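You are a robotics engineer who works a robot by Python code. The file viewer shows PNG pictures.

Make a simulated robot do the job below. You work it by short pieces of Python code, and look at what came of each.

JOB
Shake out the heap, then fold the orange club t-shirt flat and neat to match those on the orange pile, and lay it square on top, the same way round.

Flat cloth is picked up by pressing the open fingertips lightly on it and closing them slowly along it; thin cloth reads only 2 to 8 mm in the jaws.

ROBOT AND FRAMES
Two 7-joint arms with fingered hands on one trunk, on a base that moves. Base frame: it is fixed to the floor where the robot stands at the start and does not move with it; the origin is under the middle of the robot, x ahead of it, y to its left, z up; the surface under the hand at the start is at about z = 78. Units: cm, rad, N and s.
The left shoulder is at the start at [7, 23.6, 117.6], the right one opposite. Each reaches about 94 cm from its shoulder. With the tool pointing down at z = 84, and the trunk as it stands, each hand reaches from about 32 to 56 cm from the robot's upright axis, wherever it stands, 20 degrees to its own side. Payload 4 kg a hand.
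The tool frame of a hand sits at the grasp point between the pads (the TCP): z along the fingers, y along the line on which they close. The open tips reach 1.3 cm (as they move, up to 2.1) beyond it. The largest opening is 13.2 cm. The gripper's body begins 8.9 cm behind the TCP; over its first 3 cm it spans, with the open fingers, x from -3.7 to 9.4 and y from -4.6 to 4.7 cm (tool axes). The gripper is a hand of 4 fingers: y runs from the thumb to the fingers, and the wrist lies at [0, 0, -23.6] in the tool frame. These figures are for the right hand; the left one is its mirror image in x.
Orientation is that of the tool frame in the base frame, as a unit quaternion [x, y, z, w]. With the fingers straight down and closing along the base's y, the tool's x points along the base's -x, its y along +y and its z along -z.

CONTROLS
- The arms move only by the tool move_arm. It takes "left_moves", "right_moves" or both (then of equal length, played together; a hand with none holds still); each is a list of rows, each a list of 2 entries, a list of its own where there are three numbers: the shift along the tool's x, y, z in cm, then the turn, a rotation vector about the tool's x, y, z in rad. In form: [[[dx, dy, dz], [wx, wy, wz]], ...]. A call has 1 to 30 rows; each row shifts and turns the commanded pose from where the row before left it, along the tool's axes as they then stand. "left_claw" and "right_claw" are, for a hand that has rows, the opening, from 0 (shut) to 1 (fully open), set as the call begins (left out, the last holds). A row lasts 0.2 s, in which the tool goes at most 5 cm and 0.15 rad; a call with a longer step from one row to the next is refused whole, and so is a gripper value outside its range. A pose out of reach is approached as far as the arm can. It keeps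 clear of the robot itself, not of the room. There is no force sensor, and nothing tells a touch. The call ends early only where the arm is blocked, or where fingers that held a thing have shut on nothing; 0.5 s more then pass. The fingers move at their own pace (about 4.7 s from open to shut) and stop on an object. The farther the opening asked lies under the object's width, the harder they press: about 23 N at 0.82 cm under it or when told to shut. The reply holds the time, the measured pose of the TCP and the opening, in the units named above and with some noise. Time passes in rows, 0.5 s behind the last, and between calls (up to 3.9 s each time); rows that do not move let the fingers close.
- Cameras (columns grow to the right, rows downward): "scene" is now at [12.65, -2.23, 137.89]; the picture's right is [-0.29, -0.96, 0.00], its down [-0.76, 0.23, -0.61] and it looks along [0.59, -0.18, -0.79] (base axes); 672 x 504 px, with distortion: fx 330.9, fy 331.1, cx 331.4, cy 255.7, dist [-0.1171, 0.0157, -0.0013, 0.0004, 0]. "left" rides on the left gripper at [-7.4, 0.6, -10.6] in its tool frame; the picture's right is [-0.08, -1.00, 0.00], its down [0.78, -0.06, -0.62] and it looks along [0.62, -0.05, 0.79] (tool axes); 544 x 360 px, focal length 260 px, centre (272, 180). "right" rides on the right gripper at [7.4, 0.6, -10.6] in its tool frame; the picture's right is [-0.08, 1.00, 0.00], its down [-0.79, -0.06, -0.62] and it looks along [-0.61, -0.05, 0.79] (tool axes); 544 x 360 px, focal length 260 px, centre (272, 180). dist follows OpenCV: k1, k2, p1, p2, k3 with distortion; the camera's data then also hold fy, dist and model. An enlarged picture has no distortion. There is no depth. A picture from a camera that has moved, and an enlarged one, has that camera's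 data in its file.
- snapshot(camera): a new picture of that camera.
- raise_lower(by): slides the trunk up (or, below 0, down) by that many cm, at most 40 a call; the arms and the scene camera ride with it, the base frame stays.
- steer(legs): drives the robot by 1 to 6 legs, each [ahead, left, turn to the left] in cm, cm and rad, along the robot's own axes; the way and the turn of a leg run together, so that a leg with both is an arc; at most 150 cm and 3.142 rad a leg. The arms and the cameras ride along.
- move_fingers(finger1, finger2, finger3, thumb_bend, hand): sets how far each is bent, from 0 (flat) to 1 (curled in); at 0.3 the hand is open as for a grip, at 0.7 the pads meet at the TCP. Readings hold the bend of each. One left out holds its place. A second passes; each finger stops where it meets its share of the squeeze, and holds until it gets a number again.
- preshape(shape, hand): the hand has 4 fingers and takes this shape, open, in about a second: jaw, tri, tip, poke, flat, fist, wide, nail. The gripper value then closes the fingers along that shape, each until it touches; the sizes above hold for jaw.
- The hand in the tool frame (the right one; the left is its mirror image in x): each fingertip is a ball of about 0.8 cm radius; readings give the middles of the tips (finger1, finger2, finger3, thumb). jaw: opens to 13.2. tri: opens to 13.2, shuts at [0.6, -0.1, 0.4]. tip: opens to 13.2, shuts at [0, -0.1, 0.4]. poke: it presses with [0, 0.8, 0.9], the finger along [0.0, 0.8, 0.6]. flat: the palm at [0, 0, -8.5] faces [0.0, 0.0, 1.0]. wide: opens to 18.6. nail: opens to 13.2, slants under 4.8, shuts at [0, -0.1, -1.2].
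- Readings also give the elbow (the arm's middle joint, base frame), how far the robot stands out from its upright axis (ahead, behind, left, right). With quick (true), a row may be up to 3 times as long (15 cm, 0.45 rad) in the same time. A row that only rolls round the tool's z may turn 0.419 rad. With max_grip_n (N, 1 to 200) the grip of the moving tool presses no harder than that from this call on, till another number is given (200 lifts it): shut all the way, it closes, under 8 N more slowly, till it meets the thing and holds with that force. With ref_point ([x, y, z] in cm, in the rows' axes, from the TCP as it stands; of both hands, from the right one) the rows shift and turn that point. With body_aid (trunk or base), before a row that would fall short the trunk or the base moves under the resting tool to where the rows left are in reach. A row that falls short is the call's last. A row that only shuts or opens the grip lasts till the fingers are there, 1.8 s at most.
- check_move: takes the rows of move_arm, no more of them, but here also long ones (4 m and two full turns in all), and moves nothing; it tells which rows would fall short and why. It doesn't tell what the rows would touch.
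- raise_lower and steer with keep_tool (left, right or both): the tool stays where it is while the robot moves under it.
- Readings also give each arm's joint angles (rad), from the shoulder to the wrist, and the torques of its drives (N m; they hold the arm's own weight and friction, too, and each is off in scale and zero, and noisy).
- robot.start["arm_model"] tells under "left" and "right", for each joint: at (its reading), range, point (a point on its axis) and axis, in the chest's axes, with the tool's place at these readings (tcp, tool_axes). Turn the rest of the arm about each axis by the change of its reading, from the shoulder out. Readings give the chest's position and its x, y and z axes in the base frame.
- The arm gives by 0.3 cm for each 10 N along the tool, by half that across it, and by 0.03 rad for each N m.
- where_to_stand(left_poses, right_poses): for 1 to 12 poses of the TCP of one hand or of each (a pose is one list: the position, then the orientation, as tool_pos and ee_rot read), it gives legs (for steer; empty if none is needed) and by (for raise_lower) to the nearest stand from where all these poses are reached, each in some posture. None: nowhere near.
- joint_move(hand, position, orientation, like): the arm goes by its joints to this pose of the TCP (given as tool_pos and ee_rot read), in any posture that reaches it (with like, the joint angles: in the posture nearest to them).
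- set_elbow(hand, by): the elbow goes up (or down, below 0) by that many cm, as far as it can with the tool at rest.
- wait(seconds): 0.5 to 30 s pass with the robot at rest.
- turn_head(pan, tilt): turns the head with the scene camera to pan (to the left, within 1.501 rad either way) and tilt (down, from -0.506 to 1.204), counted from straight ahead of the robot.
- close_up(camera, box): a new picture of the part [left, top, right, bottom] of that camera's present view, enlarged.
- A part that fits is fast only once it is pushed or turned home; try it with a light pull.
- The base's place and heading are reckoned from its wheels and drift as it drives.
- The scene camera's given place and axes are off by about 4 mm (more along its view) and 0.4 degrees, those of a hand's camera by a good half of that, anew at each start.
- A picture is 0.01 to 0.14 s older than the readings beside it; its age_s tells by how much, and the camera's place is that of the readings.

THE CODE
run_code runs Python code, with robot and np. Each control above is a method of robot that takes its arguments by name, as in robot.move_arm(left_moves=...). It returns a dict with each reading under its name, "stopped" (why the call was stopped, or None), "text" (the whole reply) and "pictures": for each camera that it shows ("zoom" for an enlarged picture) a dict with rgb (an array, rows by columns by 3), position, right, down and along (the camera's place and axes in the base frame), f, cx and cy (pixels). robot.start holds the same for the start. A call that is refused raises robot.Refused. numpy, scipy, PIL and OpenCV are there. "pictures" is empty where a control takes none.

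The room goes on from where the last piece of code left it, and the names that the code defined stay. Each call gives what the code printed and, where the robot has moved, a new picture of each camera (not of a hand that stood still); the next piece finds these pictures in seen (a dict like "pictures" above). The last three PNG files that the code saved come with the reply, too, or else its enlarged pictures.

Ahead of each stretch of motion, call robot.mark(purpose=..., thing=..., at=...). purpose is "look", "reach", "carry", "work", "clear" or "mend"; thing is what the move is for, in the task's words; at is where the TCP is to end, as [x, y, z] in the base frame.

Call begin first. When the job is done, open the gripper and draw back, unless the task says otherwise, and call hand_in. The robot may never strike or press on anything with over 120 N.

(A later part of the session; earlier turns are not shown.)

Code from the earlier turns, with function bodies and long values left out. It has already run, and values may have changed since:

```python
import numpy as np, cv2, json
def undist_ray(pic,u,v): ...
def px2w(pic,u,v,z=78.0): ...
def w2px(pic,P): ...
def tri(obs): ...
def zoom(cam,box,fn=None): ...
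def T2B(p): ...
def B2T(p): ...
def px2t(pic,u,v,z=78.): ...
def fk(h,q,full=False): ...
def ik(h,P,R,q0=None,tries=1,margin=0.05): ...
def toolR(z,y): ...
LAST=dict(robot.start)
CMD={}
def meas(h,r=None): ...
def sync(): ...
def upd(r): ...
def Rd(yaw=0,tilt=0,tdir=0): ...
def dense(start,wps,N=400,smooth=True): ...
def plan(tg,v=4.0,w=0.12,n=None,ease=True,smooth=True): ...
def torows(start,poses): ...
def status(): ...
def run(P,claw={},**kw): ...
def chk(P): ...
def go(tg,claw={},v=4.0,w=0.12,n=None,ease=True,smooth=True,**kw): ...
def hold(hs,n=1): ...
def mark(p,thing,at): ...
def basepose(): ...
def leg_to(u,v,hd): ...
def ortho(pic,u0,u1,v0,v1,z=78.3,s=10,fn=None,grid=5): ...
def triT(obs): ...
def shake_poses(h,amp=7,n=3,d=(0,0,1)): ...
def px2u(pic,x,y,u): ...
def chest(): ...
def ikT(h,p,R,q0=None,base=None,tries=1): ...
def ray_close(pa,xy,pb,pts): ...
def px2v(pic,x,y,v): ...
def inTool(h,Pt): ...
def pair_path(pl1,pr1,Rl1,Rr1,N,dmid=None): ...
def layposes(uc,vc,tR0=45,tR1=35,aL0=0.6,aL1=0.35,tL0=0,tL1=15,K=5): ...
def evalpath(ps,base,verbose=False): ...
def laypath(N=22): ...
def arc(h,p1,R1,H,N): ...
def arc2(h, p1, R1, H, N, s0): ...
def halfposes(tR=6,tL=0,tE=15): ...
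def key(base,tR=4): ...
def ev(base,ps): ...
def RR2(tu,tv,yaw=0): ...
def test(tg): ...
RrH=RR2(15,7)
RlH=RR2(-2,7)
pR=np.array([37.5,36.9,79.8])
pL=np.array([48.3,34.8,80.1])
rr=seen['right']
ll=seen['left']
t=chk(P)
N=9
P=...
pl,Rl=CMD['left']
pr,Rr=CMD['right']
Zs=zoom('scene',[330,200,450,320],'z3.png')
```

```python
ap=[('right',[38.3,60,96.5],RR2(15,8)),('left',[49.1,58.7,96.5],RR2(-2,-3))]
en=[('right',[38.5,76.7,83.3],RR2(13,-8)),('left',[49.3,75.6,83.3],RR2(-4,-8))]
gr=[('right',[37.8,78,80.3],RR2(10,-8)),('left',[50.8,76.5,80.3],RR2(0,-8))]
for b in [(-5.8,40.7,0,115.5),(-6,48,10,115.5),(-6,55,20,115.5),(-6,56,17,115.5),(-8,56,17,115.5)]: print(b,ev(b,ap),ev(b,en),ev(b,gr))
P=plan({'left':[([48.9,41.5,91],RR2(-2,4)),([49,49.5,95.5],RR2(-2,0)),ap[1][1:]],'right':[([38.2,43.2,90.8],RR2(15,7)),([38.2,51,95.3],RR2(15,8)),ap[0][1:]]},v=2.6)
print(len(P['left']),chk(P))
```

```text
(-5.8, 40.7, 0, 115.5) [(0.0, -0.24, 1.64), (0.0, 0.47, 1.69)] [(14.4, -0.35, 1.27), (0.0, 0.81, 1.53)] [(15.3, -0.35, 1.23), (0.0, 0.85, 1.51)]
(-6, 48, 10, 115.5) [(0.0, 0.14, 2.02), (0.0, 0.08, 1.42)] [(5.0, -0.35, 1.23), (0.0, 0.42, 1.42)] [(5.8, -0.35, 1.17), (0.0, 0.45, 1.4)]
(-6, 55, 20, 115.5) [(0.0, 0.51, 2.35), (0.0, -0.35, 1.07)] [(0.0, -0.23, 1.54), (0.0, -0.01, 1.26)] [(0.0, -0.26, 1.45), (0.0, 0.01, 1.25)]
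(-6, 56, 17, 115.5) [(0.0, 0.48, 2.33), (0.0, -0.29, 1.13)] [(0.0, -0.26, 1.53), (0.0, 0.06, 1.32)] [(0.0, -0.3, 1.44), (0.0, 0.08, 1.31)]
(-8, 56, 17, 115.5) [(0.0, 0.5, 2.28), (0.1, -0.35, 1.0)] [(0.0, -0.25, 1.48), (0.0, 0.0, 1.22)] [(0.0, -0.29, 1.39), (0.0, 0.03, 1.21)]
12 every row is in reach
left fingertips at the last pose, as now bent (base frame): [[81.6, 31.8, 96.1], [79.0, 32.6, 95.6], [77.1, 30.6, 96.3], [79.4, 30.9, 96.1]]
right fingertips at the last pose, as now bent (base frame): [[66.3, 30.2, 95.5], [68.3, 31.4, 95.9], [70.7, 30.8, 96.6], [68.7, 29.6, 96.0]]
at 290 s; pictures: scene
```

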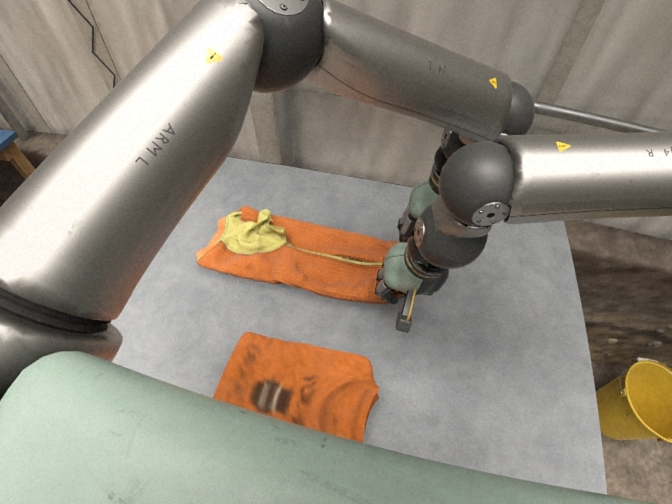

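```python
ap=[('right',[38.3,62.5,96],RR2(15,14)),('left',[49.1,61.2,96],RR2(-2,-5))]
for b in [(-5.8,40.7,0,115.5),(-6,55.5,18,115.5)]: print(b,ev(b,ap))
P=plan({'left':[([48.9,41.5,91],RR2(-2,4)),([49,50.5,95.7],RR2(-2,0)),ap[1][1:]],'right':[([38.2,43.2,90.8],RR2(15,8)),([38.2,52,95.5],RR2(15,11)),ap[0][1:]]},v=2.6)
t=chk(P); print(len(P['left']),t); assert t.startswith('every')
mark('work','hem of the orange t-shirt',[38.5,76.7,83.3])
run(P); status()
Za=zoom('scene',[185,150,445,330],'z1.png')
lg=leg_to(-6,55.5,18); print(lg)
r=upd(robot.steer(legs=[lg],keep_tool='both')); print(r['stopped'],basepose()); status(); print(r['text'][-600:]); sync()
upd(robot.turn_head(pan=0.0,tilt=0.95))
```

```text
(-5.8, 40.7, 0, 115.5) [(0.0, -0.22, 1.65), (0.0, 0.55, 1.7)]
(-6, 55.5, 18, 115.5) [(0.0, 0.51, 2.33), (0.0, -0.21, 1.19)]
13 every row is in reach
left fingertips at the last pose, as now bent (base frame): [[81.0, 34.2, 95.6], [78.5, 35.0, 95.1], [76.6, 33.1, 95.8], [78.9, 33.3, 95.7]]
right fingertips at the last pose, as now bent (base frame): [[65.7, 32.7, 95.0], [67.7, 33.9, 95.5], [70.1, 33.3, 96.1], [68.2, 32.1, 95.4]]
left T [49.24 61.24 96.02] err [0.14 0.04 0.02] ang 0.004 grip 0.0 q [2.203, 0.576, -2.169, 1.696, -1.216, 0.555, -2.079]
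right T [38.31 62.48 95.97] err [ 0.01 -0.02 -0.03] ang 0.005 grip 0.0 q [2.044, -0.185, -1.702, 1.656, -1.154, 0.117, 1.88]
t 294.0 chest [ -5.44  41.28 115.65] stopped None
[2.110244443382672, 14.724853769725216, 0.31481608036225917]
None (np.float64(-6.008346001242488), np.float64(56.124011602248764), np.float64(18.35431249609062))
left T [49.05 61.43 96.04] err [-0.05  0.23  0.04] ang 0.008 grip 0.0 q [2.077, -0.208, -2.025, 1.155, -1.171, 0.747, -2.042]
right T [38.09 62.67 95.94] err [-0.21  0.17 -0.06] ang 0.007 grip 0.0 q [2.091, 0.579, -1.758, 2.349, -1.255, 0.037, 2.073]
t 298.1 chest [ -5.78  56.07 115.65] stopped None
: jaw
right_bend: [0.73, 0.69, 0.74, 0.7]
right_fingertips: [[2.25, 0.06, 0.36], [-0.02, 0.79, 0.7], [-2.35, -0.24, 0.4], [0.02, -1.03, 0.41]]
right_joint angles: [2.091, 0.579, -1.758, 2.349, -1.255, 0.037, 2.073]
right_joint torques: [13.15, -0.23, 7.55, -2.42, 0.17, -0.25, -0.24]
right_elbow: [75.5, 0.21, 130.39]
trunk travel left (down, up): [-63.6, 30.4]
robot x, y, heading: [26.0, 17.03, 0.542]
stands out: [65.0, 29.0, 30.0, 47.0]
chest position: [26.23, 17.03, 115.65]
chest axes: [[0.8569, 0.5155, -0.0036], [-0.5155, 0.8569, 0.0012], [0.0037, 0.0009, 1.0]]
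head pan, tilt: [0.251, 0.948]
at 299 s; pictures: scene, right, left, z1.png
```

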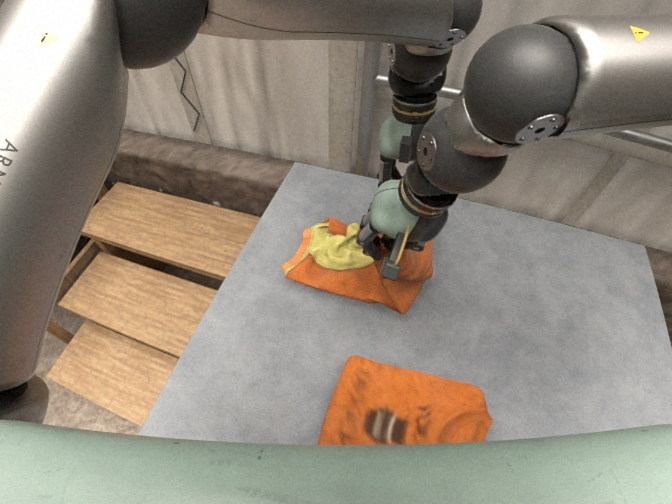

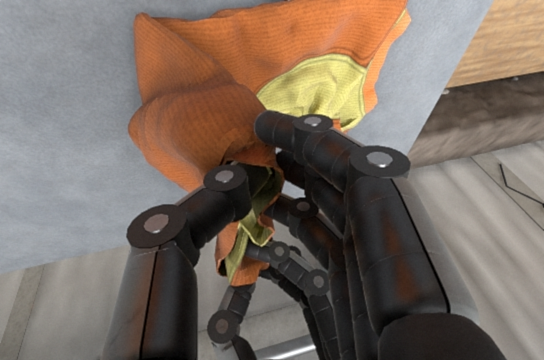

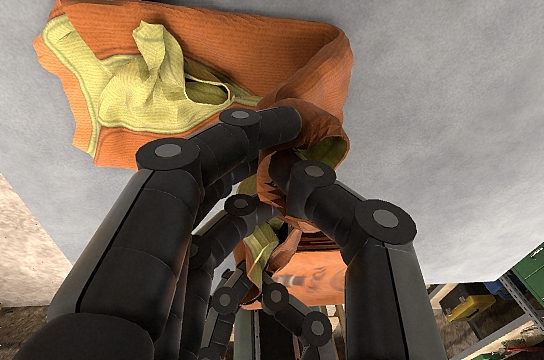

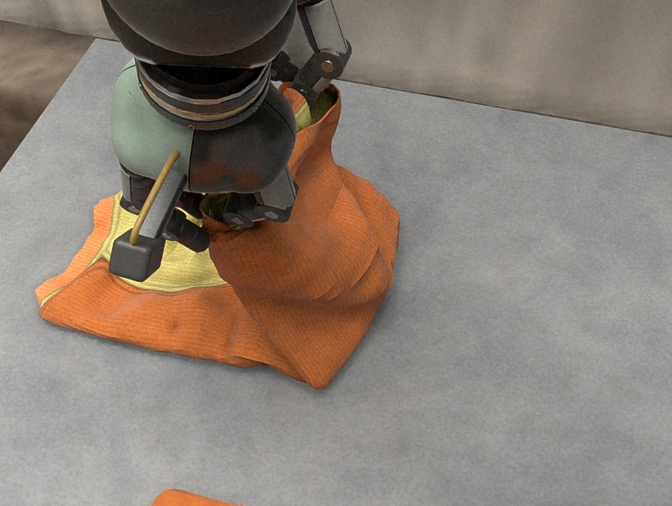

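```python
s=seen['scene']
print('table',[px2t(s,*p,78.2) for p in [(295,162),(646,246),(136,436)]])
Za=zoom('scene',[265,195,455,335],'z1.png')
ortho(Za,25,62,45,90,z=79.0,s=14,fn='z2.png')
ll=seen['left']
print('collar tips',px2t(ll,35,40,79),px2t(ll,73,143,79),'far sh',px2t(ll,60,2,79.3))
```

```text
table [array([71.24, 92.01, 78.2 ]), array([71.68,  0.52, 78.2 ]), array([ 0.46, 91.82, 78.2 ])]
collar tips [49.66 81.01 79.  ] [39.   81.88 79.  ] far sh [52.75 77.63 79.3 ]
at 299 s; pictures: z1.png, z2.png
```

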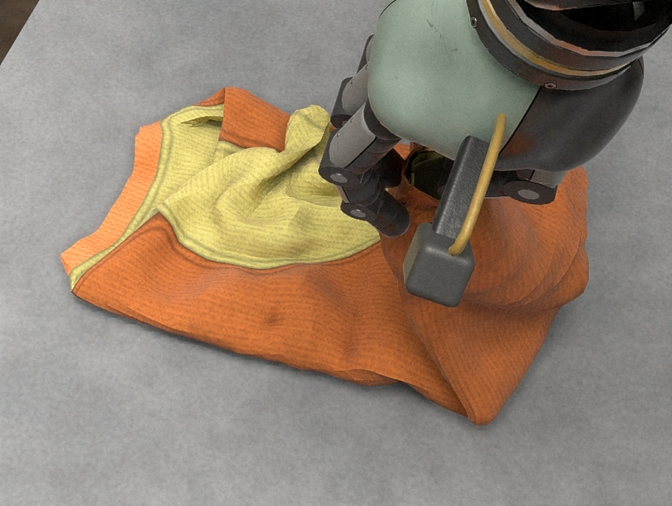

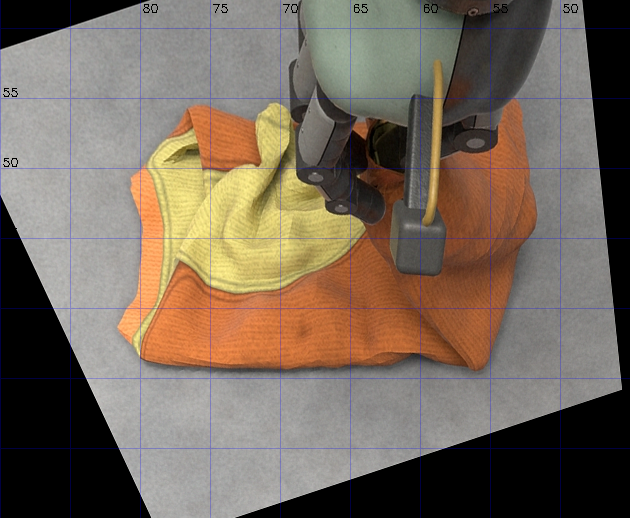

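```python
P=plan({'left':[([49.3,68.7,92.7],RR2(-3,-6)),([49.6,73.8,87.6],RR2(-3,-8)),([49.8,75.8,83.4],RR2(-3,-8))],'right':[([38.3,69.9,92.7],RR2(14,6)),([38.3,75,87.6],RR2(13,-2)),([38.4,77,83.3],RR2(13,-8))]},v=2.2)
t=chk(P); print(len(P['left']),t); assert t.startswith('every')
run(P); status()
Za=zoom('scene',[255,185,445,335],'z1.png')
ortho(Za,25,62,45,90,z=80.5,s=14,fn='z2.png')
```

```text
12 every row is in reach
left fingertips at the last pose, as now bent (base frame): [[78.3, 48.7, 83.1], [75.7, 49.5, 82.4], [73.8, 47.6, 83.3], [76.2, 47.8, 83.1]]
right fingertips at the last pose, as now bent (base frame): [[62.6, 46.9, 82.4], [64.7, 48.0, 82.5], [67.0, 47.5, 83.4], [64.9, 46.3, 83.0]]
left T [49.74 75.95 83.41] err [-0.06  0.15  0.01] ang 0.004 grip 0.0 q [1.871, 0.075, -2.178, 1.26, -1.002, 0.581, -2.206]
right T [38.34 77.07 83.21] err [-0.06  0.07 -0.09] ang 0.005 grip 0.0 q [1.934, -0.222, -2.049, 1.553, -1.255, 0.225, 2.054]
t 302.3 chest [ -5.78  56.27 115.61] stopped None
at 303 s; pictures: scene, right, left, z1.png, z2.png
```

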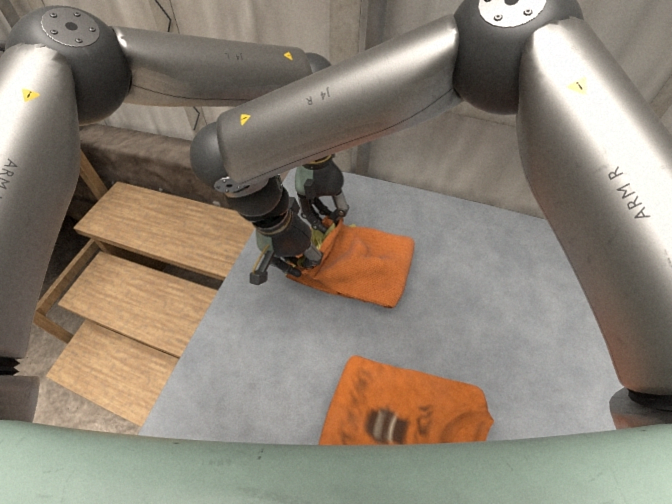

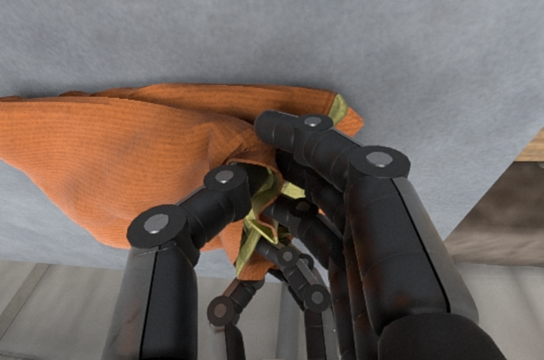

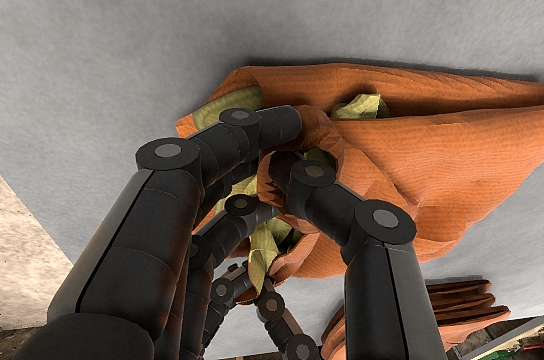

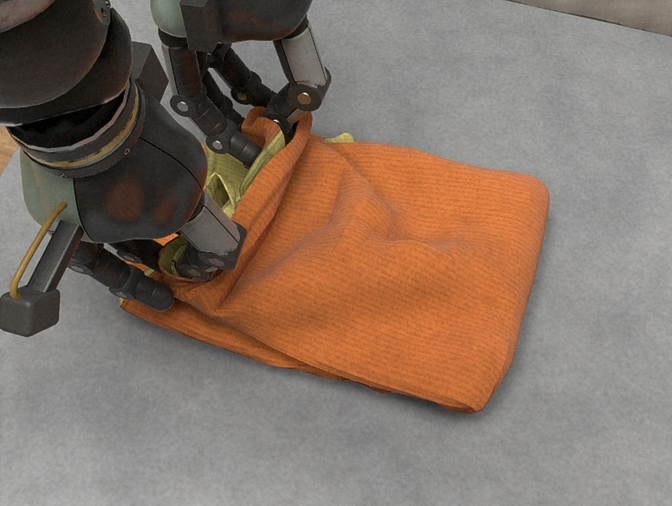

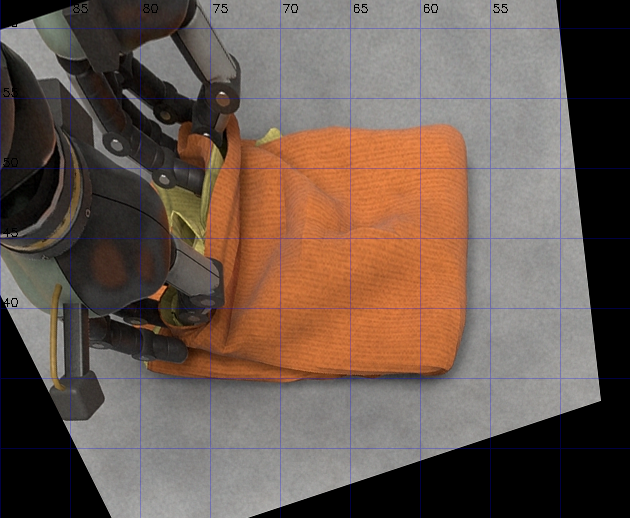

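```python
pl,Rl=CMD['left']; pr,Rr=CMD['right']
mark('clear','hem of the orange t-shirt',[38,79,89])
off=[(0,0.2,0),(0,0.5,0),(0,0.9,0),(0,1.2,0.1),(0,1.4,0.2),(0,1.5,0.4),(0,1.6,0.9),(0,1.8,1.8),(0,2,3),(0,2,4.5),(0,2,5.7),(0,2,6.2)]
P={'left':[(pl+o,Rl) for o in off],'right':[(pr+o,Rr) for o in off]}
t=chk(P); print(t); assert t.startswith('every')
run(P,claw={'left':0.25,'right':0.25}); status()
Za=zoom('scene',[255,185,445,335],'z1.png')
ortho(Za,25,62,45,90,z=80.5,s=14,fn='z2.png')
```

```text
every row is in reach
left fingertips at the last pose, as now bent (base frame): [[77.8, 50.6, 89.3], [75.3, 51.4, 88.6], [73.4, 49.5, 89.5], [75.7, 49.7, 89.3]]
right fingertips at the last pose, as now bent (base frame): [[62.1, 48.8, 88.6], [64.2, 50.0, 88.7], [66.5, 49.4, 89.7], [64.5, 48.2, 89.2]]
left T [49.73 77.97 89.49] err [-0.07  0.17 -0.11] ang 0.004 grip 3.23 q [1.983, 0.115, -2.171, 1.283, -1.061, 0.67, -2.244]
right T [38.37 79.17 89.48] err [-0.03  0.17 -0.02] ang 0.006 grip 3.33 q [2.128, -0.281, -2.077, 1.52, -1.183, 0.433, 2.056]
t 306.2 chest [ -5.78  56.29 115.63] stopped None
at 306 s; pictures: scene, right, left, z1.png, z2.png
```

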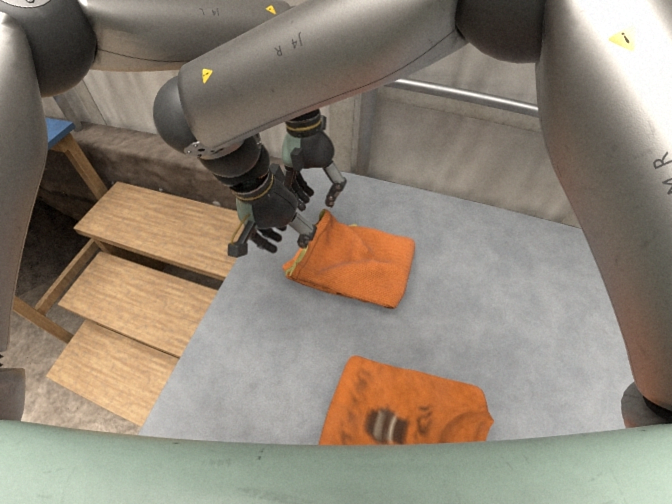

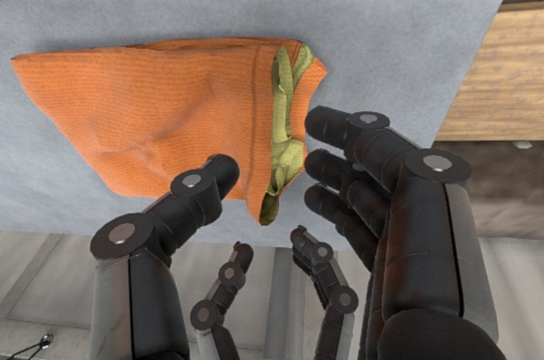

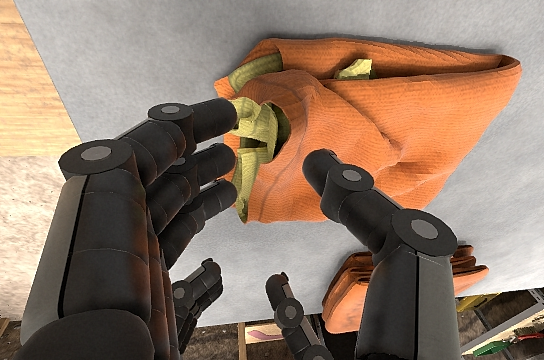

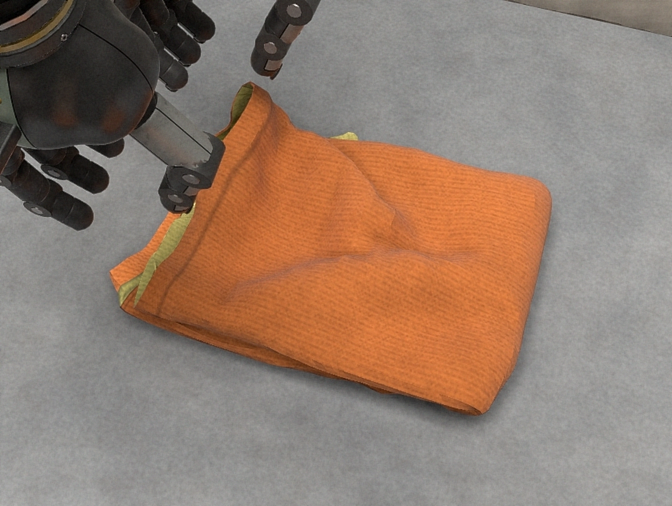

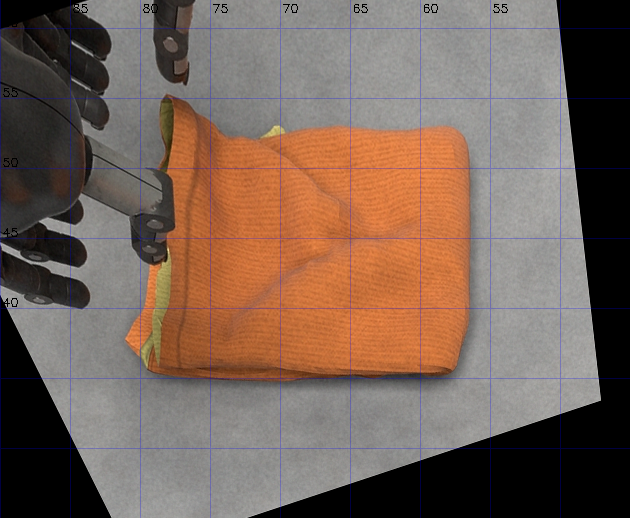

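```python
Zl=zoom('left',[200,25,400,235],'z1.png')
Zr=zoom('right',[200,25,340,235],'z2.png')
Zs=zoom('scene',[275,200,375,290],'z3.png')
```

```text
at 306 s; pictures: z1.png, z2.png, z3.png
```

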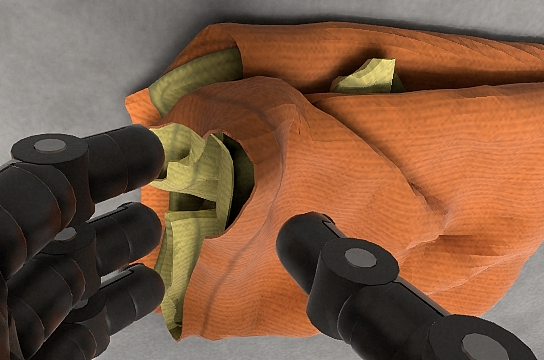

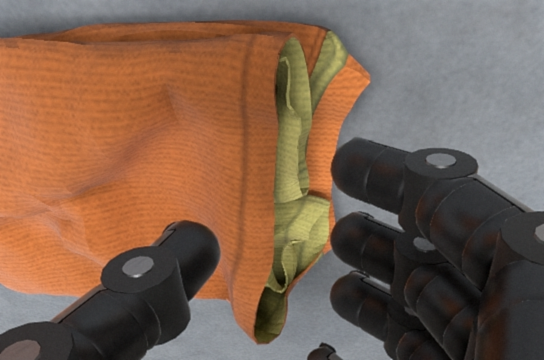

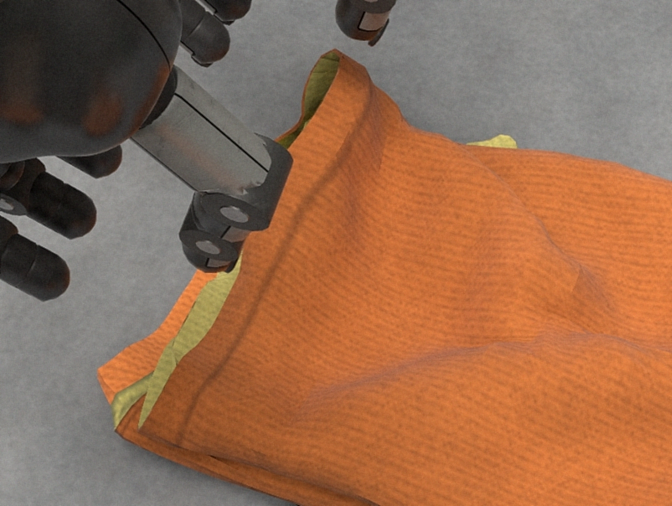

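```python
status()
ps={c:robot.snapshot(camera=c)['pictures'][c] for c in ['scene','left','right']}
from PIL import Image
for c in ps:
    Image.fromarray(ps[c]['rgb']).resize((ps[c]['rgb'].shape[1]*2,ps[c]['rgb'].shape[0]*2),Image.LANCZOS).save(f'/tmp/c_{c}.png')
```

```text
left T [49.73 77.97 89.49] err [-0.07  0.17 -0.11] ang 0.004 grip 3.23 q [1.983, 0.115, -2.171, 1.283, -1.061, 0.67, -2.244]
right T [38.37 79.17 89.48] err [-0.03  0.17 -0.02] ang 0.006 grip 3.33 q [2.128, -0.281, -2.077, 1.52, -1.183, 0.433, 2.056]
t 306.2 chest [ -5.78  56.29 115.63] stopped None
at 306 s; pictures: c_scene.png, c_left.png, c_right.png
```

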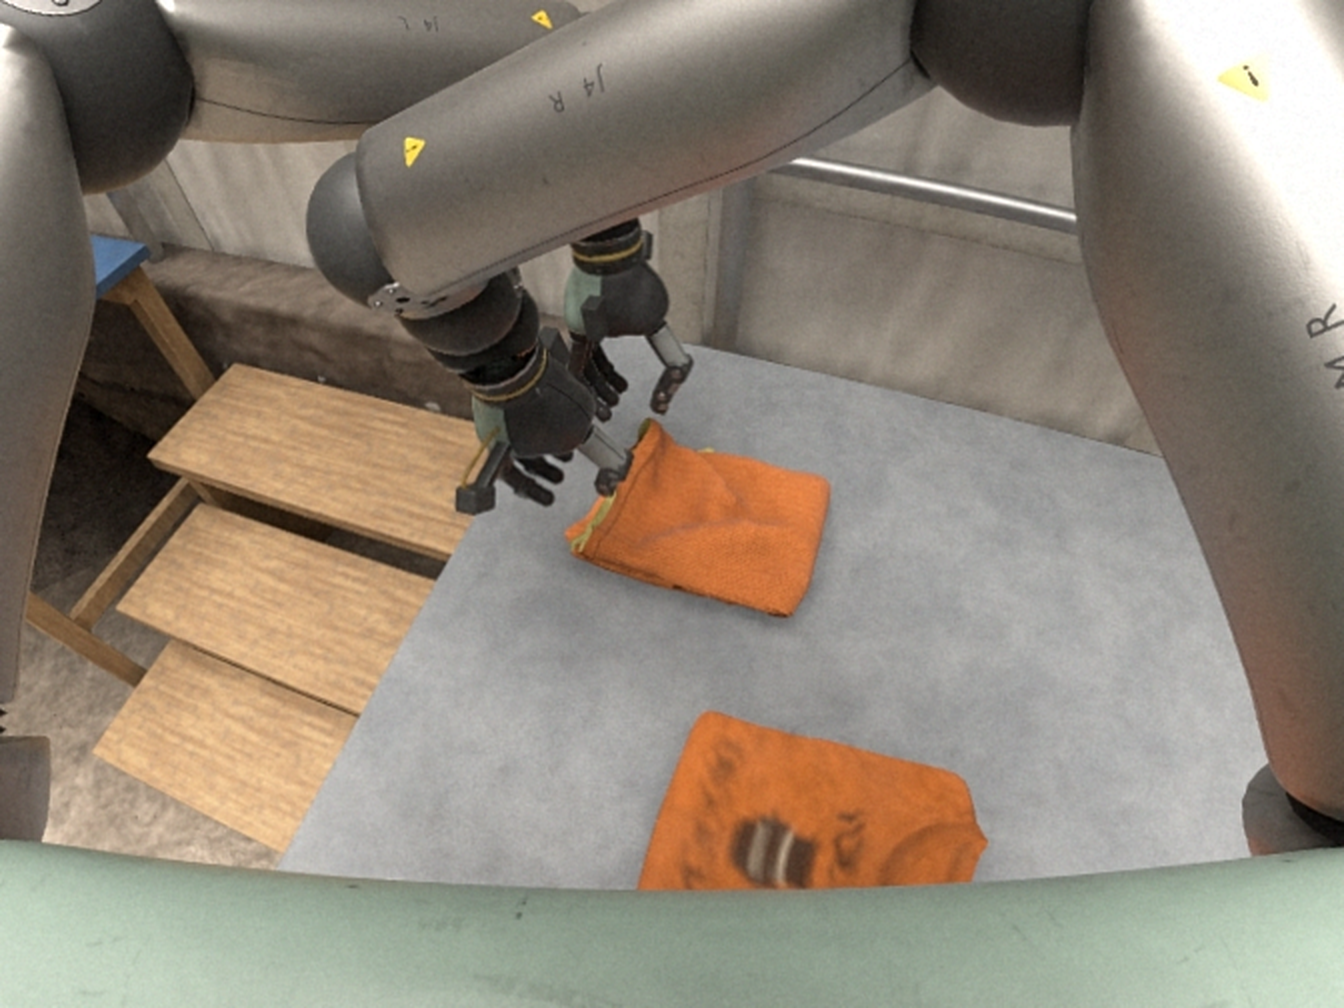

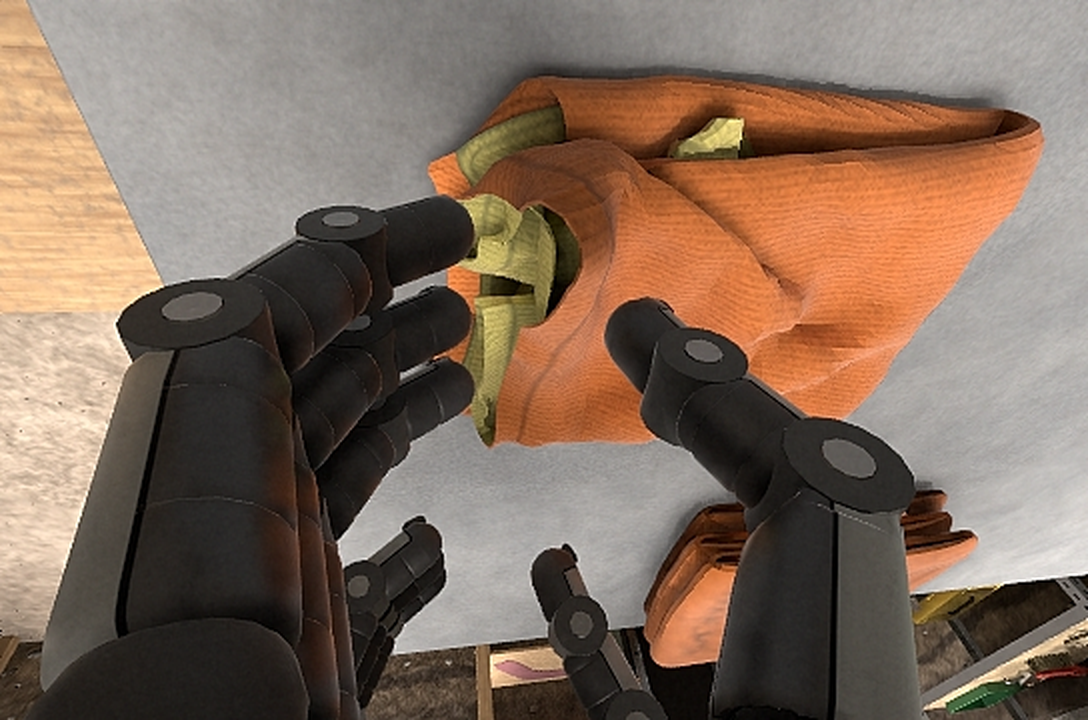

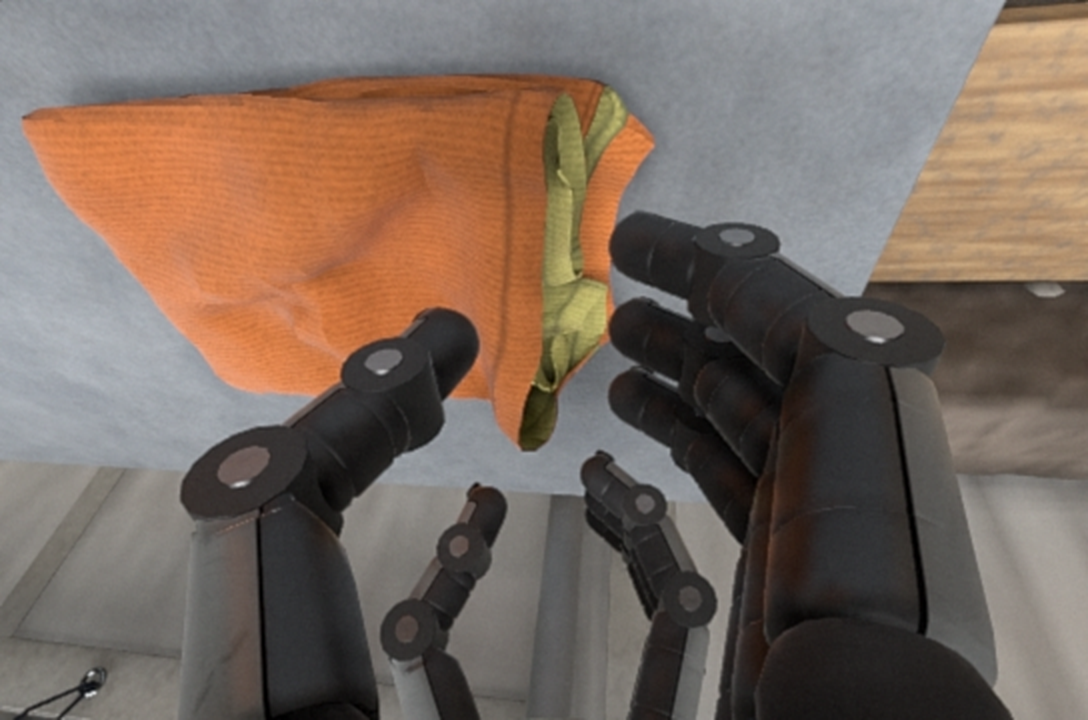

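```python
Zl=zoom('left',[190,20,400,160],'/tmp/zl.png')
Zr=zoom('right',[170,20,380,240],'/tmp/zr.png')
Zs=zoom('scene',[270,195,430,315],'/tmp/zs.png')
for z in (Zl,Zr,Zs): print(z['rgb'].shape,B2T(z['position']))
print({k:LAST[k] for k in LAST if 'finger' in k or 'thumb' in k})
```

```text
(360, 544, 3) [57.59 80.08 99.47]
(360, 544, 3) [28.87 81.1  97.96]
(506, 672, 3) [  6.03  60.22 135.61]
{'left_fingertips': [[-2.22, 2.32, 0.5], [0.09, 2.46, 0.53], [2.31, 2.46, 0.5], [0.0, -2.51, 0.5]], 'right_fingertips': [[2.3, 2.39, 0.52], [0.02, 2.38, 0.52], [-2.27, 2.36, 0.48], [0.04, -2.59, 0.29]]}
at 306 s; pictures: zl.png, zr.png, zs.png
```

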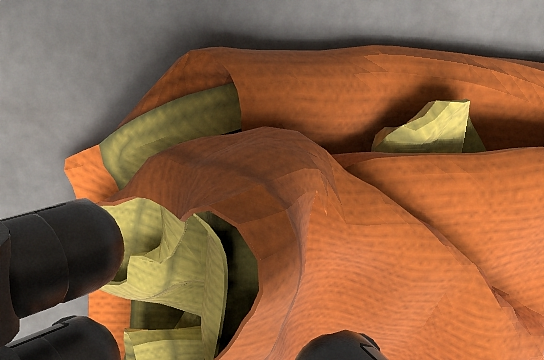

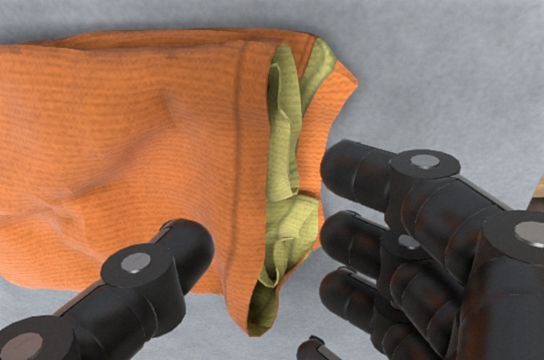

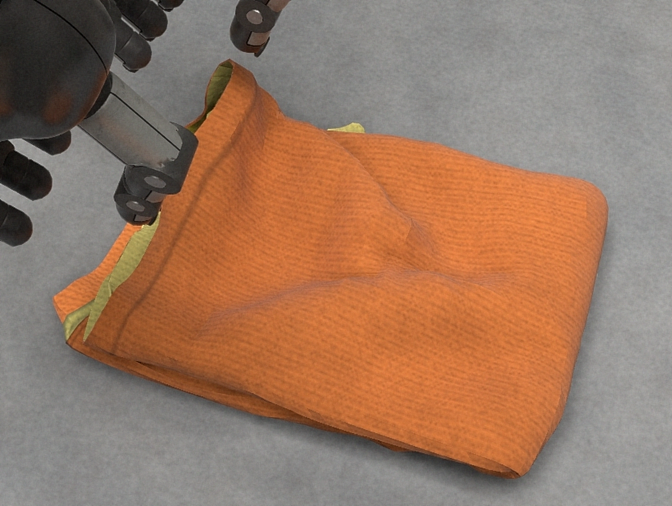

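```python
for nm,obs in {
 'loop apex':[(Zs,231,60),(Zr,250,334),(Zl,222,215)],
 'loop apex s-r':[(Zs,231,60),(Zr,250,334)],
 'sleeve tip':[(Zs,357,124),(Zl,468,101)],
 'crease':[(Zs,318,128),(Zl,335,157)],
 'near hem corner':[(Zs,85,340),(Zr,280,45)],
 'near collar tip':[(Zs,53,299),(Zr,358,83)],
 }.items():
    print(nm,triT(obs))
# project candidates
for z in (80,81,82,83,84,85):
    print(z,px2t(Zs,231,60,z),px2t(Zr,255,335,z),px2t(Zl,200,212,z),px2t(Zl,270,127,z),px2t(Zl,257,265,z))
```

```text
loop apex (array([51.06, 76.7 , 85.51]), array([0.35, 0.47, 0.62]))
loop apex s-r (array([50.53, 76.37, 86.  ]), array([0.19, 0.19]))
sleeve tip (array([52.55, 69.99, 81.1 ]), array([0.1, 0.1]))
crease (array([51.18, 72.6 , 81.03]), array([0.79, 0.79]))
near hem corner (array([36.64, 78.81, 80.04]), array([0.32, 0.32]))
near collar tip (array([39.75, 82.16, 77.58]), array([0.33, 0.33]))
80 [55.7  78.15 80.  ] [62.01 74.53 80.  ] [48.66 76.95 80.  ] [51.3  75.11 80.  ] [46.85 74.89 80.  ]
81 [54.81 77.82 81.  ] [60.17 74.9  81.  ] [49.12 77.11 81.  ] [51.62 75.36 81.  ] [47.4  75.16 81.  ]
82 [53.92 77.5  82.  ] [58.32 75.27 82.  ] [49.58 77.27 82.  ] [51.95 75.62 82.  ] [47.95 75.42 82.  ]
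83 [53.02 77.18 83.  ] [56.47 75.63 83.  ] [50.04 77.43 83.  ] [52.27 75.87 83.  ] [48.5  75.69 83.  ]
84 [52.13 76.86 84.  ] [54.63 76.   84.  ] [50.5  77.59 84.  ] [52.59 76.13 84.  ] [49.06 75.96 84.  ]
85 [51.24 76.53 85.  ] [52.78 76.36 85.  ] [50.95 77.75 85.  ] [52.92 76.38 85.  ] [49.61 76.22 85.  ]
at 306 s; pictures: none, as the robot has not moved
```

```python
print('fold corners',px2t(Zs,520,478,79),px2t(Zs,604,192,79.3),px2t(Zs,572,365,79),px2t(Zs,590,280,79), px2t(Zl,0,0,79))
print('near edge',[px2t(Zs,*p,78.8) for p in [(70,345),(170,390),(270,420),(400,452)]])
def tcp_from_thumb(T,R,w): return np.array(T,float)-R@np.array([0,-(w/2+0.97),0.42])
def tips(p,R,w): return [np.round(p+R@np.array(x),2) for x in ([2.3,w/2+0.78,0.5],[0,w/2+0.78,0.5],[-2.3,w/2+0.78,0.5],[0,-(w/2+0.97),0.42])]
for (uR,tuR,tvR,uL,tuL,tvL) in [(37.8,0,-8,51,0,-8),(37.8,4,-8,51,-4,-8),(37.8,4,-16,51,-4,-16),(37.8,2,-16,51,-2,-8),(37.8,2,-8,51,-2,-16),(38.2,5,-8,50.7,-5,-8),(38.2,5,-16,50.7,-5,-16),(37.8,4,-8,46.5,-15,-8),(37.8,8,-8,46.5,-15,-8),(37.8,4,-8,46.5,-20,-8)]:
    t=test({'right':[((uR,79,80.3),RR2(tuR,tvR))],'left':[((uL,78,80.7 if uL>48 else 83),RR2(tuL,tvL))]})
    print((uR,tuR,tvR,uL,tuL,tvL),t[:260].replace('\n',' | '))
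```

```text
fold corners [36.24 57.62 79.  ] [53.58 56.9  79.3 ] [42.89 56.5  79.  ] [48.06 56.57 79.  ] [53.83 82.43 79.  ]
near edge [array([36.46, 79.81, 78.8 ]), array([35.64, 74.34, 78.8 ]), array([35.61, 69.33, 78.8 ]), array([35.91, 63.13, 78.8 ])]
(37.8, 0, -8, 51, 0, -8) left hand would fall short: row 1 (row 1: the arm would meet the other arm; short by 8.4 cm and 0.035 rad; the last pose is in reach with the trunk moved by -5.0 cm; with body_aid the robot looks for a place from which the rows are in reach)
(37.8, 4, -8, 51, -4, -8) left hand would fall short: row 1 (row 1: the arm would meet the other arm; short by 8.1 cm and 0.0 rad; the last pose is in reach with the trunk moved by -10.0 cm; with body_aid the robot looks for a place from which the rows are in reach)
(37.8, 4, -16, 51, -4, -16) left hand would fall short: row 1 (row 1: the arm would meet the other arm; short by 5.2 cm and 0.087 rad; another posture of the arm reaches the last pose; with body_aid the robot looks for a place from which the rows are in reach) | right hand would fall short
(37.8, 2, -16, 51, -2, -8) left hand would fall short: row 1 (row 1: the arm would meet the other arm; short by 8.7 cm and 0.0 rad; the last pose is in reach with the trunk moved by -10.0 cm; with body_aid the robot looks for a place from which the rows are in reach) | right hand would fa
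(37.8, 2, -8, 51, -2, -16) left hand would fall short: row 1 (row 1: the arm would meet the other arm; short by 5.9 cm and 0.087 rad; another posture of the arm reaches the last pose; with body_aid the robot looks for a place from which the rows are in reach)
(38.2, 5, -8, 50.7, -5, -8) left hand would fall short: row 1 (row 1: the arm would meet the other arm; short by 8.1 cm and 0.035 rad; the last pose is in reach with the trunk moved by -10.0 cm; with body_aid the robot looks for a place from which the rows are in reach)
(38.2, 5, -16, 50.7, -5, -16) left hand would fall short: row 1 (row 1: the arm would meet the other arm; short by 5.2 cm and 0.087 rad; another posture of the arm reaches the last pose; with body_aid the robot looks for a place from which the rows are in reach) | right hand would fall short
(37.8, 4, -8, 46.5, -15, -8) left hand would fall short: row 1 (row 1: the arm would meet the other arm; short by 6.6 cm and 0.192 rad; the last pose is in reach with the trunk moved by -10.0 cm; with body_aid the robot looks for a place from which the rows are in reach)
(37.8, 8, -8, 46.5, -15, -8) every row is in reach
(37.8, 4, -8, 46.5, -20, -8) left hand would fall short: row 1 (row 1: the arm would meet the other arm; short by 6.8 cm and 0.279 rad; the last pose is in reach with the trunk moved by -20.0 cm; with body_aid the robot looks for a place from which the rows are in reach)
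at 306 s; pictures: scene
```

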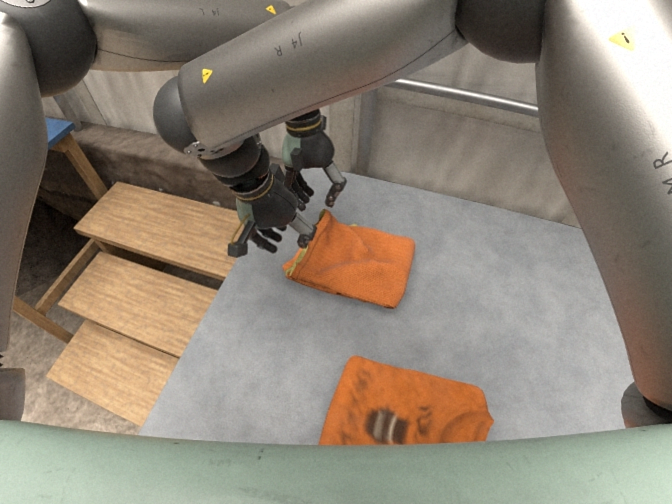

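```python
print({k:B2T(LAST[k]) for k in LAST if 'elbow' in k})
import itertools
res=[]
for tuR,tvR,tuL,tvL in itertools.product((4,7,10),(0,-8,-16),(-2,-7),(-8,-16,-24)):
    t=test({'right':[((37.8,79,85),RR2(tuR,tvR)),((37.8,79,80.3),RR2(tuR,tvR)),((37.8,77,80.3),RR2(tuR,tvR))],'left':[((51,78,85.4),RR2(tuL,tvL)),((51,78,80.7),RR2(tuL,tvL)),((51,76,80.7),RR2(tuL,tvL))]})
    print((tuR,tvR,tuL,tvL),t[:110].replace('\n',' | '))
```

```text
{'left_elbow': array([ 23.56,  92.27, 127.89]), 'right_elbow': array([ 31.06,  56.43, 131.58])}
(4, 0, -2, -8) left hand would fall short: row 1 (row 1: the arm would meet the other arm; short by 3.6 cm and 0.0 rad; the l
(4, 0, -2, -16) every row is in reach
(4, 0, -2, -24) every row is in reach
(4, 0, -7, -8) left hand would fall short: row 1, 2, 3 (row 1: the arm would meet the other arm; short by 3.8 cm and 0.07 rad
(4, 0, -7, -16) every row is in reach
(4, 0, -7, -24) every row is in reach
(4, -8, -2, -8) left hand would fall short: row 1, 2, 3 (row 1: the arm would meet the other arm; short by 4.4 cm and 0.0 rad;
(4, -8, -2, -16) left hand would fall short: row 1 (row 1: the arm would meet the other arm; short by 4.4 cm and 0.14 rad; anot
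(4, -8, -2, -24) every row is in reach
(4, -8, -7, -8) left hand would fall short: row 1, 2, 3 (row 1: the arm would meet the other arm; short by 4.4 cm and 0.07 rad
(4, -8, -7, -16) left hand would fall short: row 1, 2, 3 (row 1: the arm would meet the other arm; short by 4.4 cm and 0.14 rad
(4, -8, -7, -24) every row is in reach
(4, -16, -2, -8) left hand would fall short: row 1 (row 1: the arm would meet the other arm; short by 3.4 cm and 0.0 rad; the l
(4, -16, -2, -16) left hand would fall short: row 2, 3 (row 2: the arm would meet the other arm; short by 4.7 cm and 0.0 rad; an
(4, -16, -2, -24) left hand would fall short: row 2, 3 (row 2: the arm would meet the other arm; short by 3.4 cm and 0.0 rad; an
(4, -16, -7, -8) left hand would fall short: row 1 (row 1: the arm would meet the other arm; short by 3.4 cm and 0.052 rad; the
(4, -16, -7, -16) left hand would fall short: row 1 (row 1: the arm would meet the other arm; short by 3.4 cm and 0.122 rad; the
(4, -16, -7, -24) left hand would fall short: row 1, 2, 3 (row 1: the arm would meet the other arm; short by 1.5 cm and 0.087 ra
(7, 0, -2, -8) every row is in reach
(7, 0, -2, -16) every row is in reach
(7, 0, -2, -24) every row is in reach
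(7, 0, -7, -8) left hand would fall short: row 1 (row 1: the arm would meet the other arm; short by 1.3 cm and 0.017 rad; the
(7, 0, -7, -16) every row is in reach
(7, 0, -7, -24) every row is in reach
(7, -8, -2, -8) left hand would fall short: row 1 (row 1: the arm would meet the other arm; short by 3.7 cm and 0.017 rad; the
(7, -8, -2, -16) every row is in reach
(7, -8, -2, -24) every row is in reach
(7, -8, -7, -8) left hand would fall short: row 1 (row 1: the arm would meet the other arm; short by 4.0 cm and 0.07 rad; the 
(7, -8, -7, -16) left hand would fall short: row 1, 2, 3 (row 1: the arm would meet the other arm; short by 1.1 cm and 0.035 ra
(7, -8, -7, -24) every row is in reach
(7, -16, -2, -8) left hand would fall short: row 1, 2 (row 1: the arm would meet the other arm; short by 4.4 cm and 0.0 rad; th
(7, -16, -2, -16) left hand would fall short: row 1, 2, 3 (row 1: the arm would meet the other arm; short by 1.1 cm and 0.035 ra
(7, -16, -2, -24) left hand would fall short: row 2 (row 2: the arm would meet the other arm; short by 2.5 cm and 0.0 rad; anoth
(7, -16, -7, -8) left hand would fall short: row 1, 2 (row 1: the arm would meet the other arm; short by 4.4 cm and 0.07 rad; t
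(7, -16, -7, -16) left hand would fall short: row 1, 2, 3 (row 1: the arm would meet the other arm; short by 1.4 cm and 0.052 ra
(7, -16, -7, -24) left hand would fall short: row 1, 2, 3 (row 1: the arm would meet the other arm; short by 0.7 cm and 0.052 ra
(10, 0, -2, -8) every row is in reach
(10, 0, -2, -16) every row is in reach
(10, 0, -2, -24) every row is in reach
(10, 0, -7, -8) every row is in reach
(10, 0, -7, -16) every row is in reach
(10, 0, -7, -24) every row is in reach
(10, -8, -2, -8) every row is in reach
(10, -8, -2, -16) every row is in reach
(10, -8, -2, -24) every row is in reach
(10, -8, -7, -8) left hand would fall short: row 1 (row 1: the arm would meet the other arm; short by 0.5 cm and 0.017 rad; the
(10, -8, -7, -16) every row is in reach
(10, -8, -7, -24) every row is in reach
(10, -16, -2, -8) left hand would fall short: row 1 (row 1: the arm would meet the other arm; short by 2.2 cm and 0.0 rad; the l
(10, -16, -2, -16) right hand would fall short: row 1 (row 1: the arm would meet the robot's body; short by 2.0 cm and 0.07 rad; 
(10, -16, -2, -24) left hand would fall short: row 2 (row 2: the arm would meet the other arm; short by 1.8 cm and 0.0 rad; anoth
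(10, -16, -7, -8) left hand would fall short: row 1 (row 1: the arm would meet the other arm; short by 2.2 cm and 0.035 rad; the
(10, -16, -7, -16) right hand would fall short: row 1 (row 1: the arm would meet the robot's body; short by 1.4 cm and 0.052 rad;
(10, -16, -7, -24) left hand would fall short: row 2 (row 2: the arm would meet the other arm; short by 0.7 cm and 0.0 rad; anoth
at 306 s; pictures: scene
```

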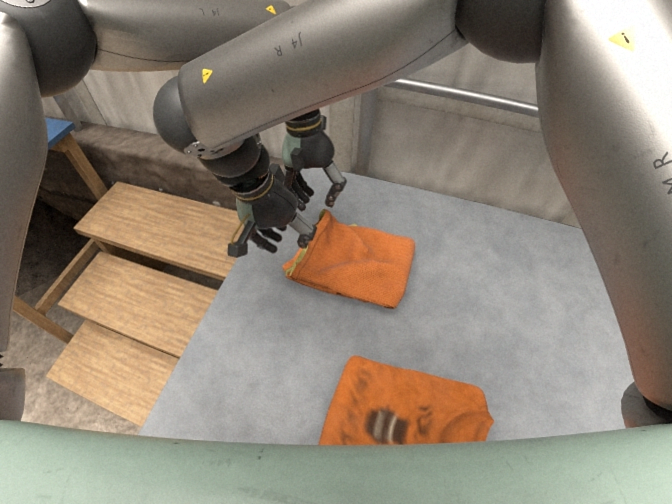

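```python
wR=0.47*13.2
RR_=RR2(10,-7)
pR=tcp_from_thumb((38.0,75.2,80.5),RR_,wR); print(pR,tips(pR,RR_,wR))
RL0=RR2(-12,-3); RL1=RR2(-6,-3)
wl=3.3
pa=np.array((46.3,74.3,84.0)); pb=np.array((49.5,74.3,82.3)); pc=np.array((53.6,74.3,81.9))
for p,R in((pa,RL0),(pb,RL0),(pc,RL1)): print(tips(p,R,wl))
P=plan({'right':[(pR+[0,0,3],RR_),(pR,RR_)],'left':[((47,75.2,88),RR2(-10,-5)),(pa,RL0)]},v=2.0)
print(len(P['left']),chk(P)[:300])
print(test({'right':[(pR+[0,0,3],RR_),(pR,RR_),(pR,RR_),(pR,RR_)],'left':[((47,75.2,88),RR2(-10,-5)),(pa,RL0),(pb,RL0),(pc,RL1)]}))
```

```text
[38.01 79.29 80.43] [array([35.91, 83.09, 79.08]), array([38.18, 83.09, 79.48]), array([40.44, 83.09, 79.88]), array([38. , 75.2, 80.5])]
[array([43.92, 76.7 , 83.87]), array([46.17, 76.7 , 83.39]), array([48.42, 76.7 , 82.91]), array([46.24, 71.66, 83.72])]
[array([47.12, 76.7 , 82.17]), array([49.37, 76.7 , 81.69]), array([51.62, 76.7 , 81.21]), array([49.44, 71.66, 82.02])]
[array([51.25, 76.7 , 81.52]), array([53.53, 76.7 , 81.28]), array([55.82, 76.7 , 81.04]), array([53.57, 71.66, 81.62])]
8 every row is in reach
left fingertips at the last pose, as now bent (base frame): [[74.4, 49.1, 82.8], [72.2, 48.7, 83.3], [70.0, 48.1, 83.7], [73.4, 43.8, 83.6]]
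right fingertips at the last pose, as now bent (base frame): [[61.2, 51.2, 79.2], [63.4, 51.7, 79.6], [65.6, 52.2, 80.0], [64.3, 46.9, 80
left hand would fall short: row 3, 4 (row 3: the arm would meet the other arm; short by 3.3 cm and 0.0 rad; the last pose is in reach with the trunk moved by -15.0 cm; with body_aid the robot looks for a place from which the rows are in reach)
at 306 s; pictures: scene
```

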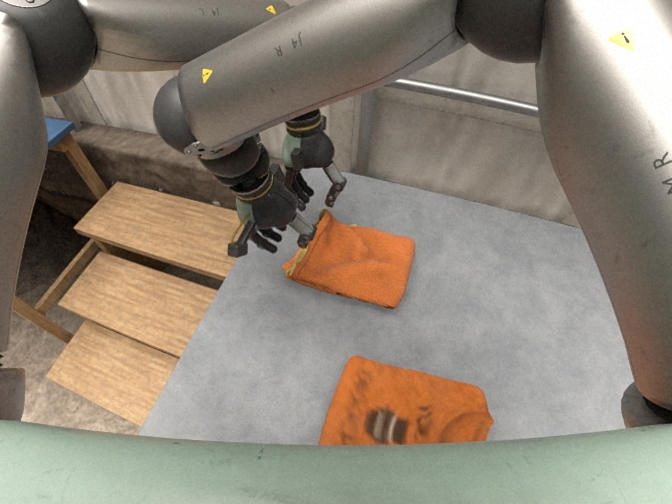

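```python
for tuR,tvR,tuL0,tuL1,tvL in [(10,0,-10,-4,-3),(10,0,-6,-2,-3),(12,-3,-8,-3,-5),(14,-5,-8,-3,-5),(10,-3,-6,0,-6),(14,0,-10,-4,-3)]:
    RR_=RR2(tuR,tvR); pR=tcp_from_thumb((38.0,75.2,80.6),RR_,wR)
    RL0=RR2(tuL0,tvL); RL1=RR2(tuL1,tvL)
    print((tuR,tvR,tuL0,tuL1,tvL),test({'right':[(pR+[0,0,3],RR_),(pR,RR_),(pR,RR_),(pR,RR_)],'left':[((47,75.2,88),RR2(-7,-5)),(pa,RL0),(pb,RL0),(pc,RL1)]})[:150])
```

```text
(10, 0, -10, -4, -3) left hand would fall short: row 3, 4 (row 3: the arm would meet the other arm; short by 3.3 cm and 0.0 rad; the last pose is in reach with the trunk m
(10, 0, -6, -2, -3) left hand would fall short: row 3, 4 (row 3: the arm would meet the other arm; short by 2.4 cm and 0.0 rad; the last pose is in reach with the trunk m
(12, -3, -8, -3, -5) every row is in reach
(14, -5, -8, -3, -5) every row is in reach
(10, -3, -6, 0, -6) left hand would fall short: row 3, 4 (row 3: the arm would meet the other arm; short by 2.4 cm and 0.0 rad; the last pose is in reach with the trunk m
(14, 0, -10, -4, -3) every row is in reach
at 306 s; pictures: scene
```

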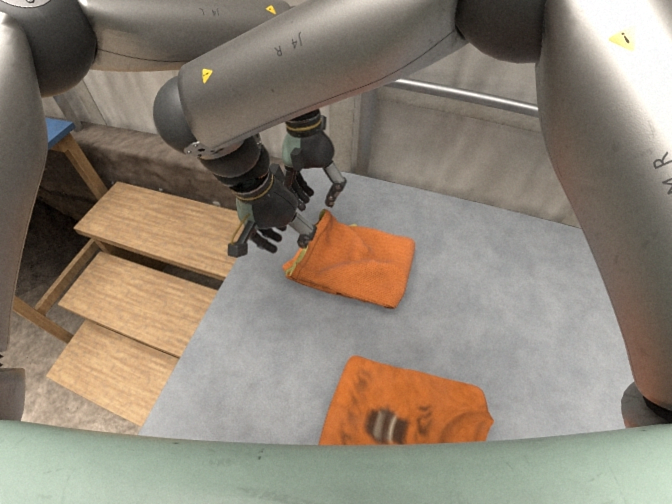

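```python
RR_=RR2(14,-4); pR=tcp_from_thumb((38.0,75.2,80.5),RR_,wR)
RL0=RR2(-8,-5); RL1=RR2(-3,-5)
pa=np.array((46.1,74.2,83.8)); pb=np.array((49.5,74.2,82.3)); pc=np.array((53.4,74.2,81.9))
P1=plan({'right':[(pR+[0,0,3.5],RR_),(pR,RR_)],'left':[((46.8,75.2,87.8),RR2(-7,-5)),(pa,RL0)]},v=1.8)
t=chk(P1); print(t[:60]); assert t.startswith('every')
mark('work','standing hem corner of the t-shirt',pc)
run(P1,claw={'right':0.47})
P2=plan({'left':[(pb,RL0),(pc,RL1)]},v=1.2)
t=chk(P2); print(t[:60]); assert t.startswith('every')
run(P2); status()
```

```text
every row is in reach
left fingertips at the last pose, as n
every row is in reach
left fingertips at the last pose, as n
left T [53.3  74.28 81.79] err [-0.1   0.08 -0.11] ang 0.004 grip 3.33 q [1.845, -0.126, -2.339, 1.026, -0.929, 0.721, -2.192]
right T [37.88 79.38 80.59] err [-0.09  0.09 -0.05] ang 0.004 grip 6.12 q [1.908, -0.262, -2.1, 1.541, -1.15, 0.162, 2.101]
t 311.4 chest [ -5.79  56.26 115.62] stopped None
at 312 s; pictures: scene, right, left
```

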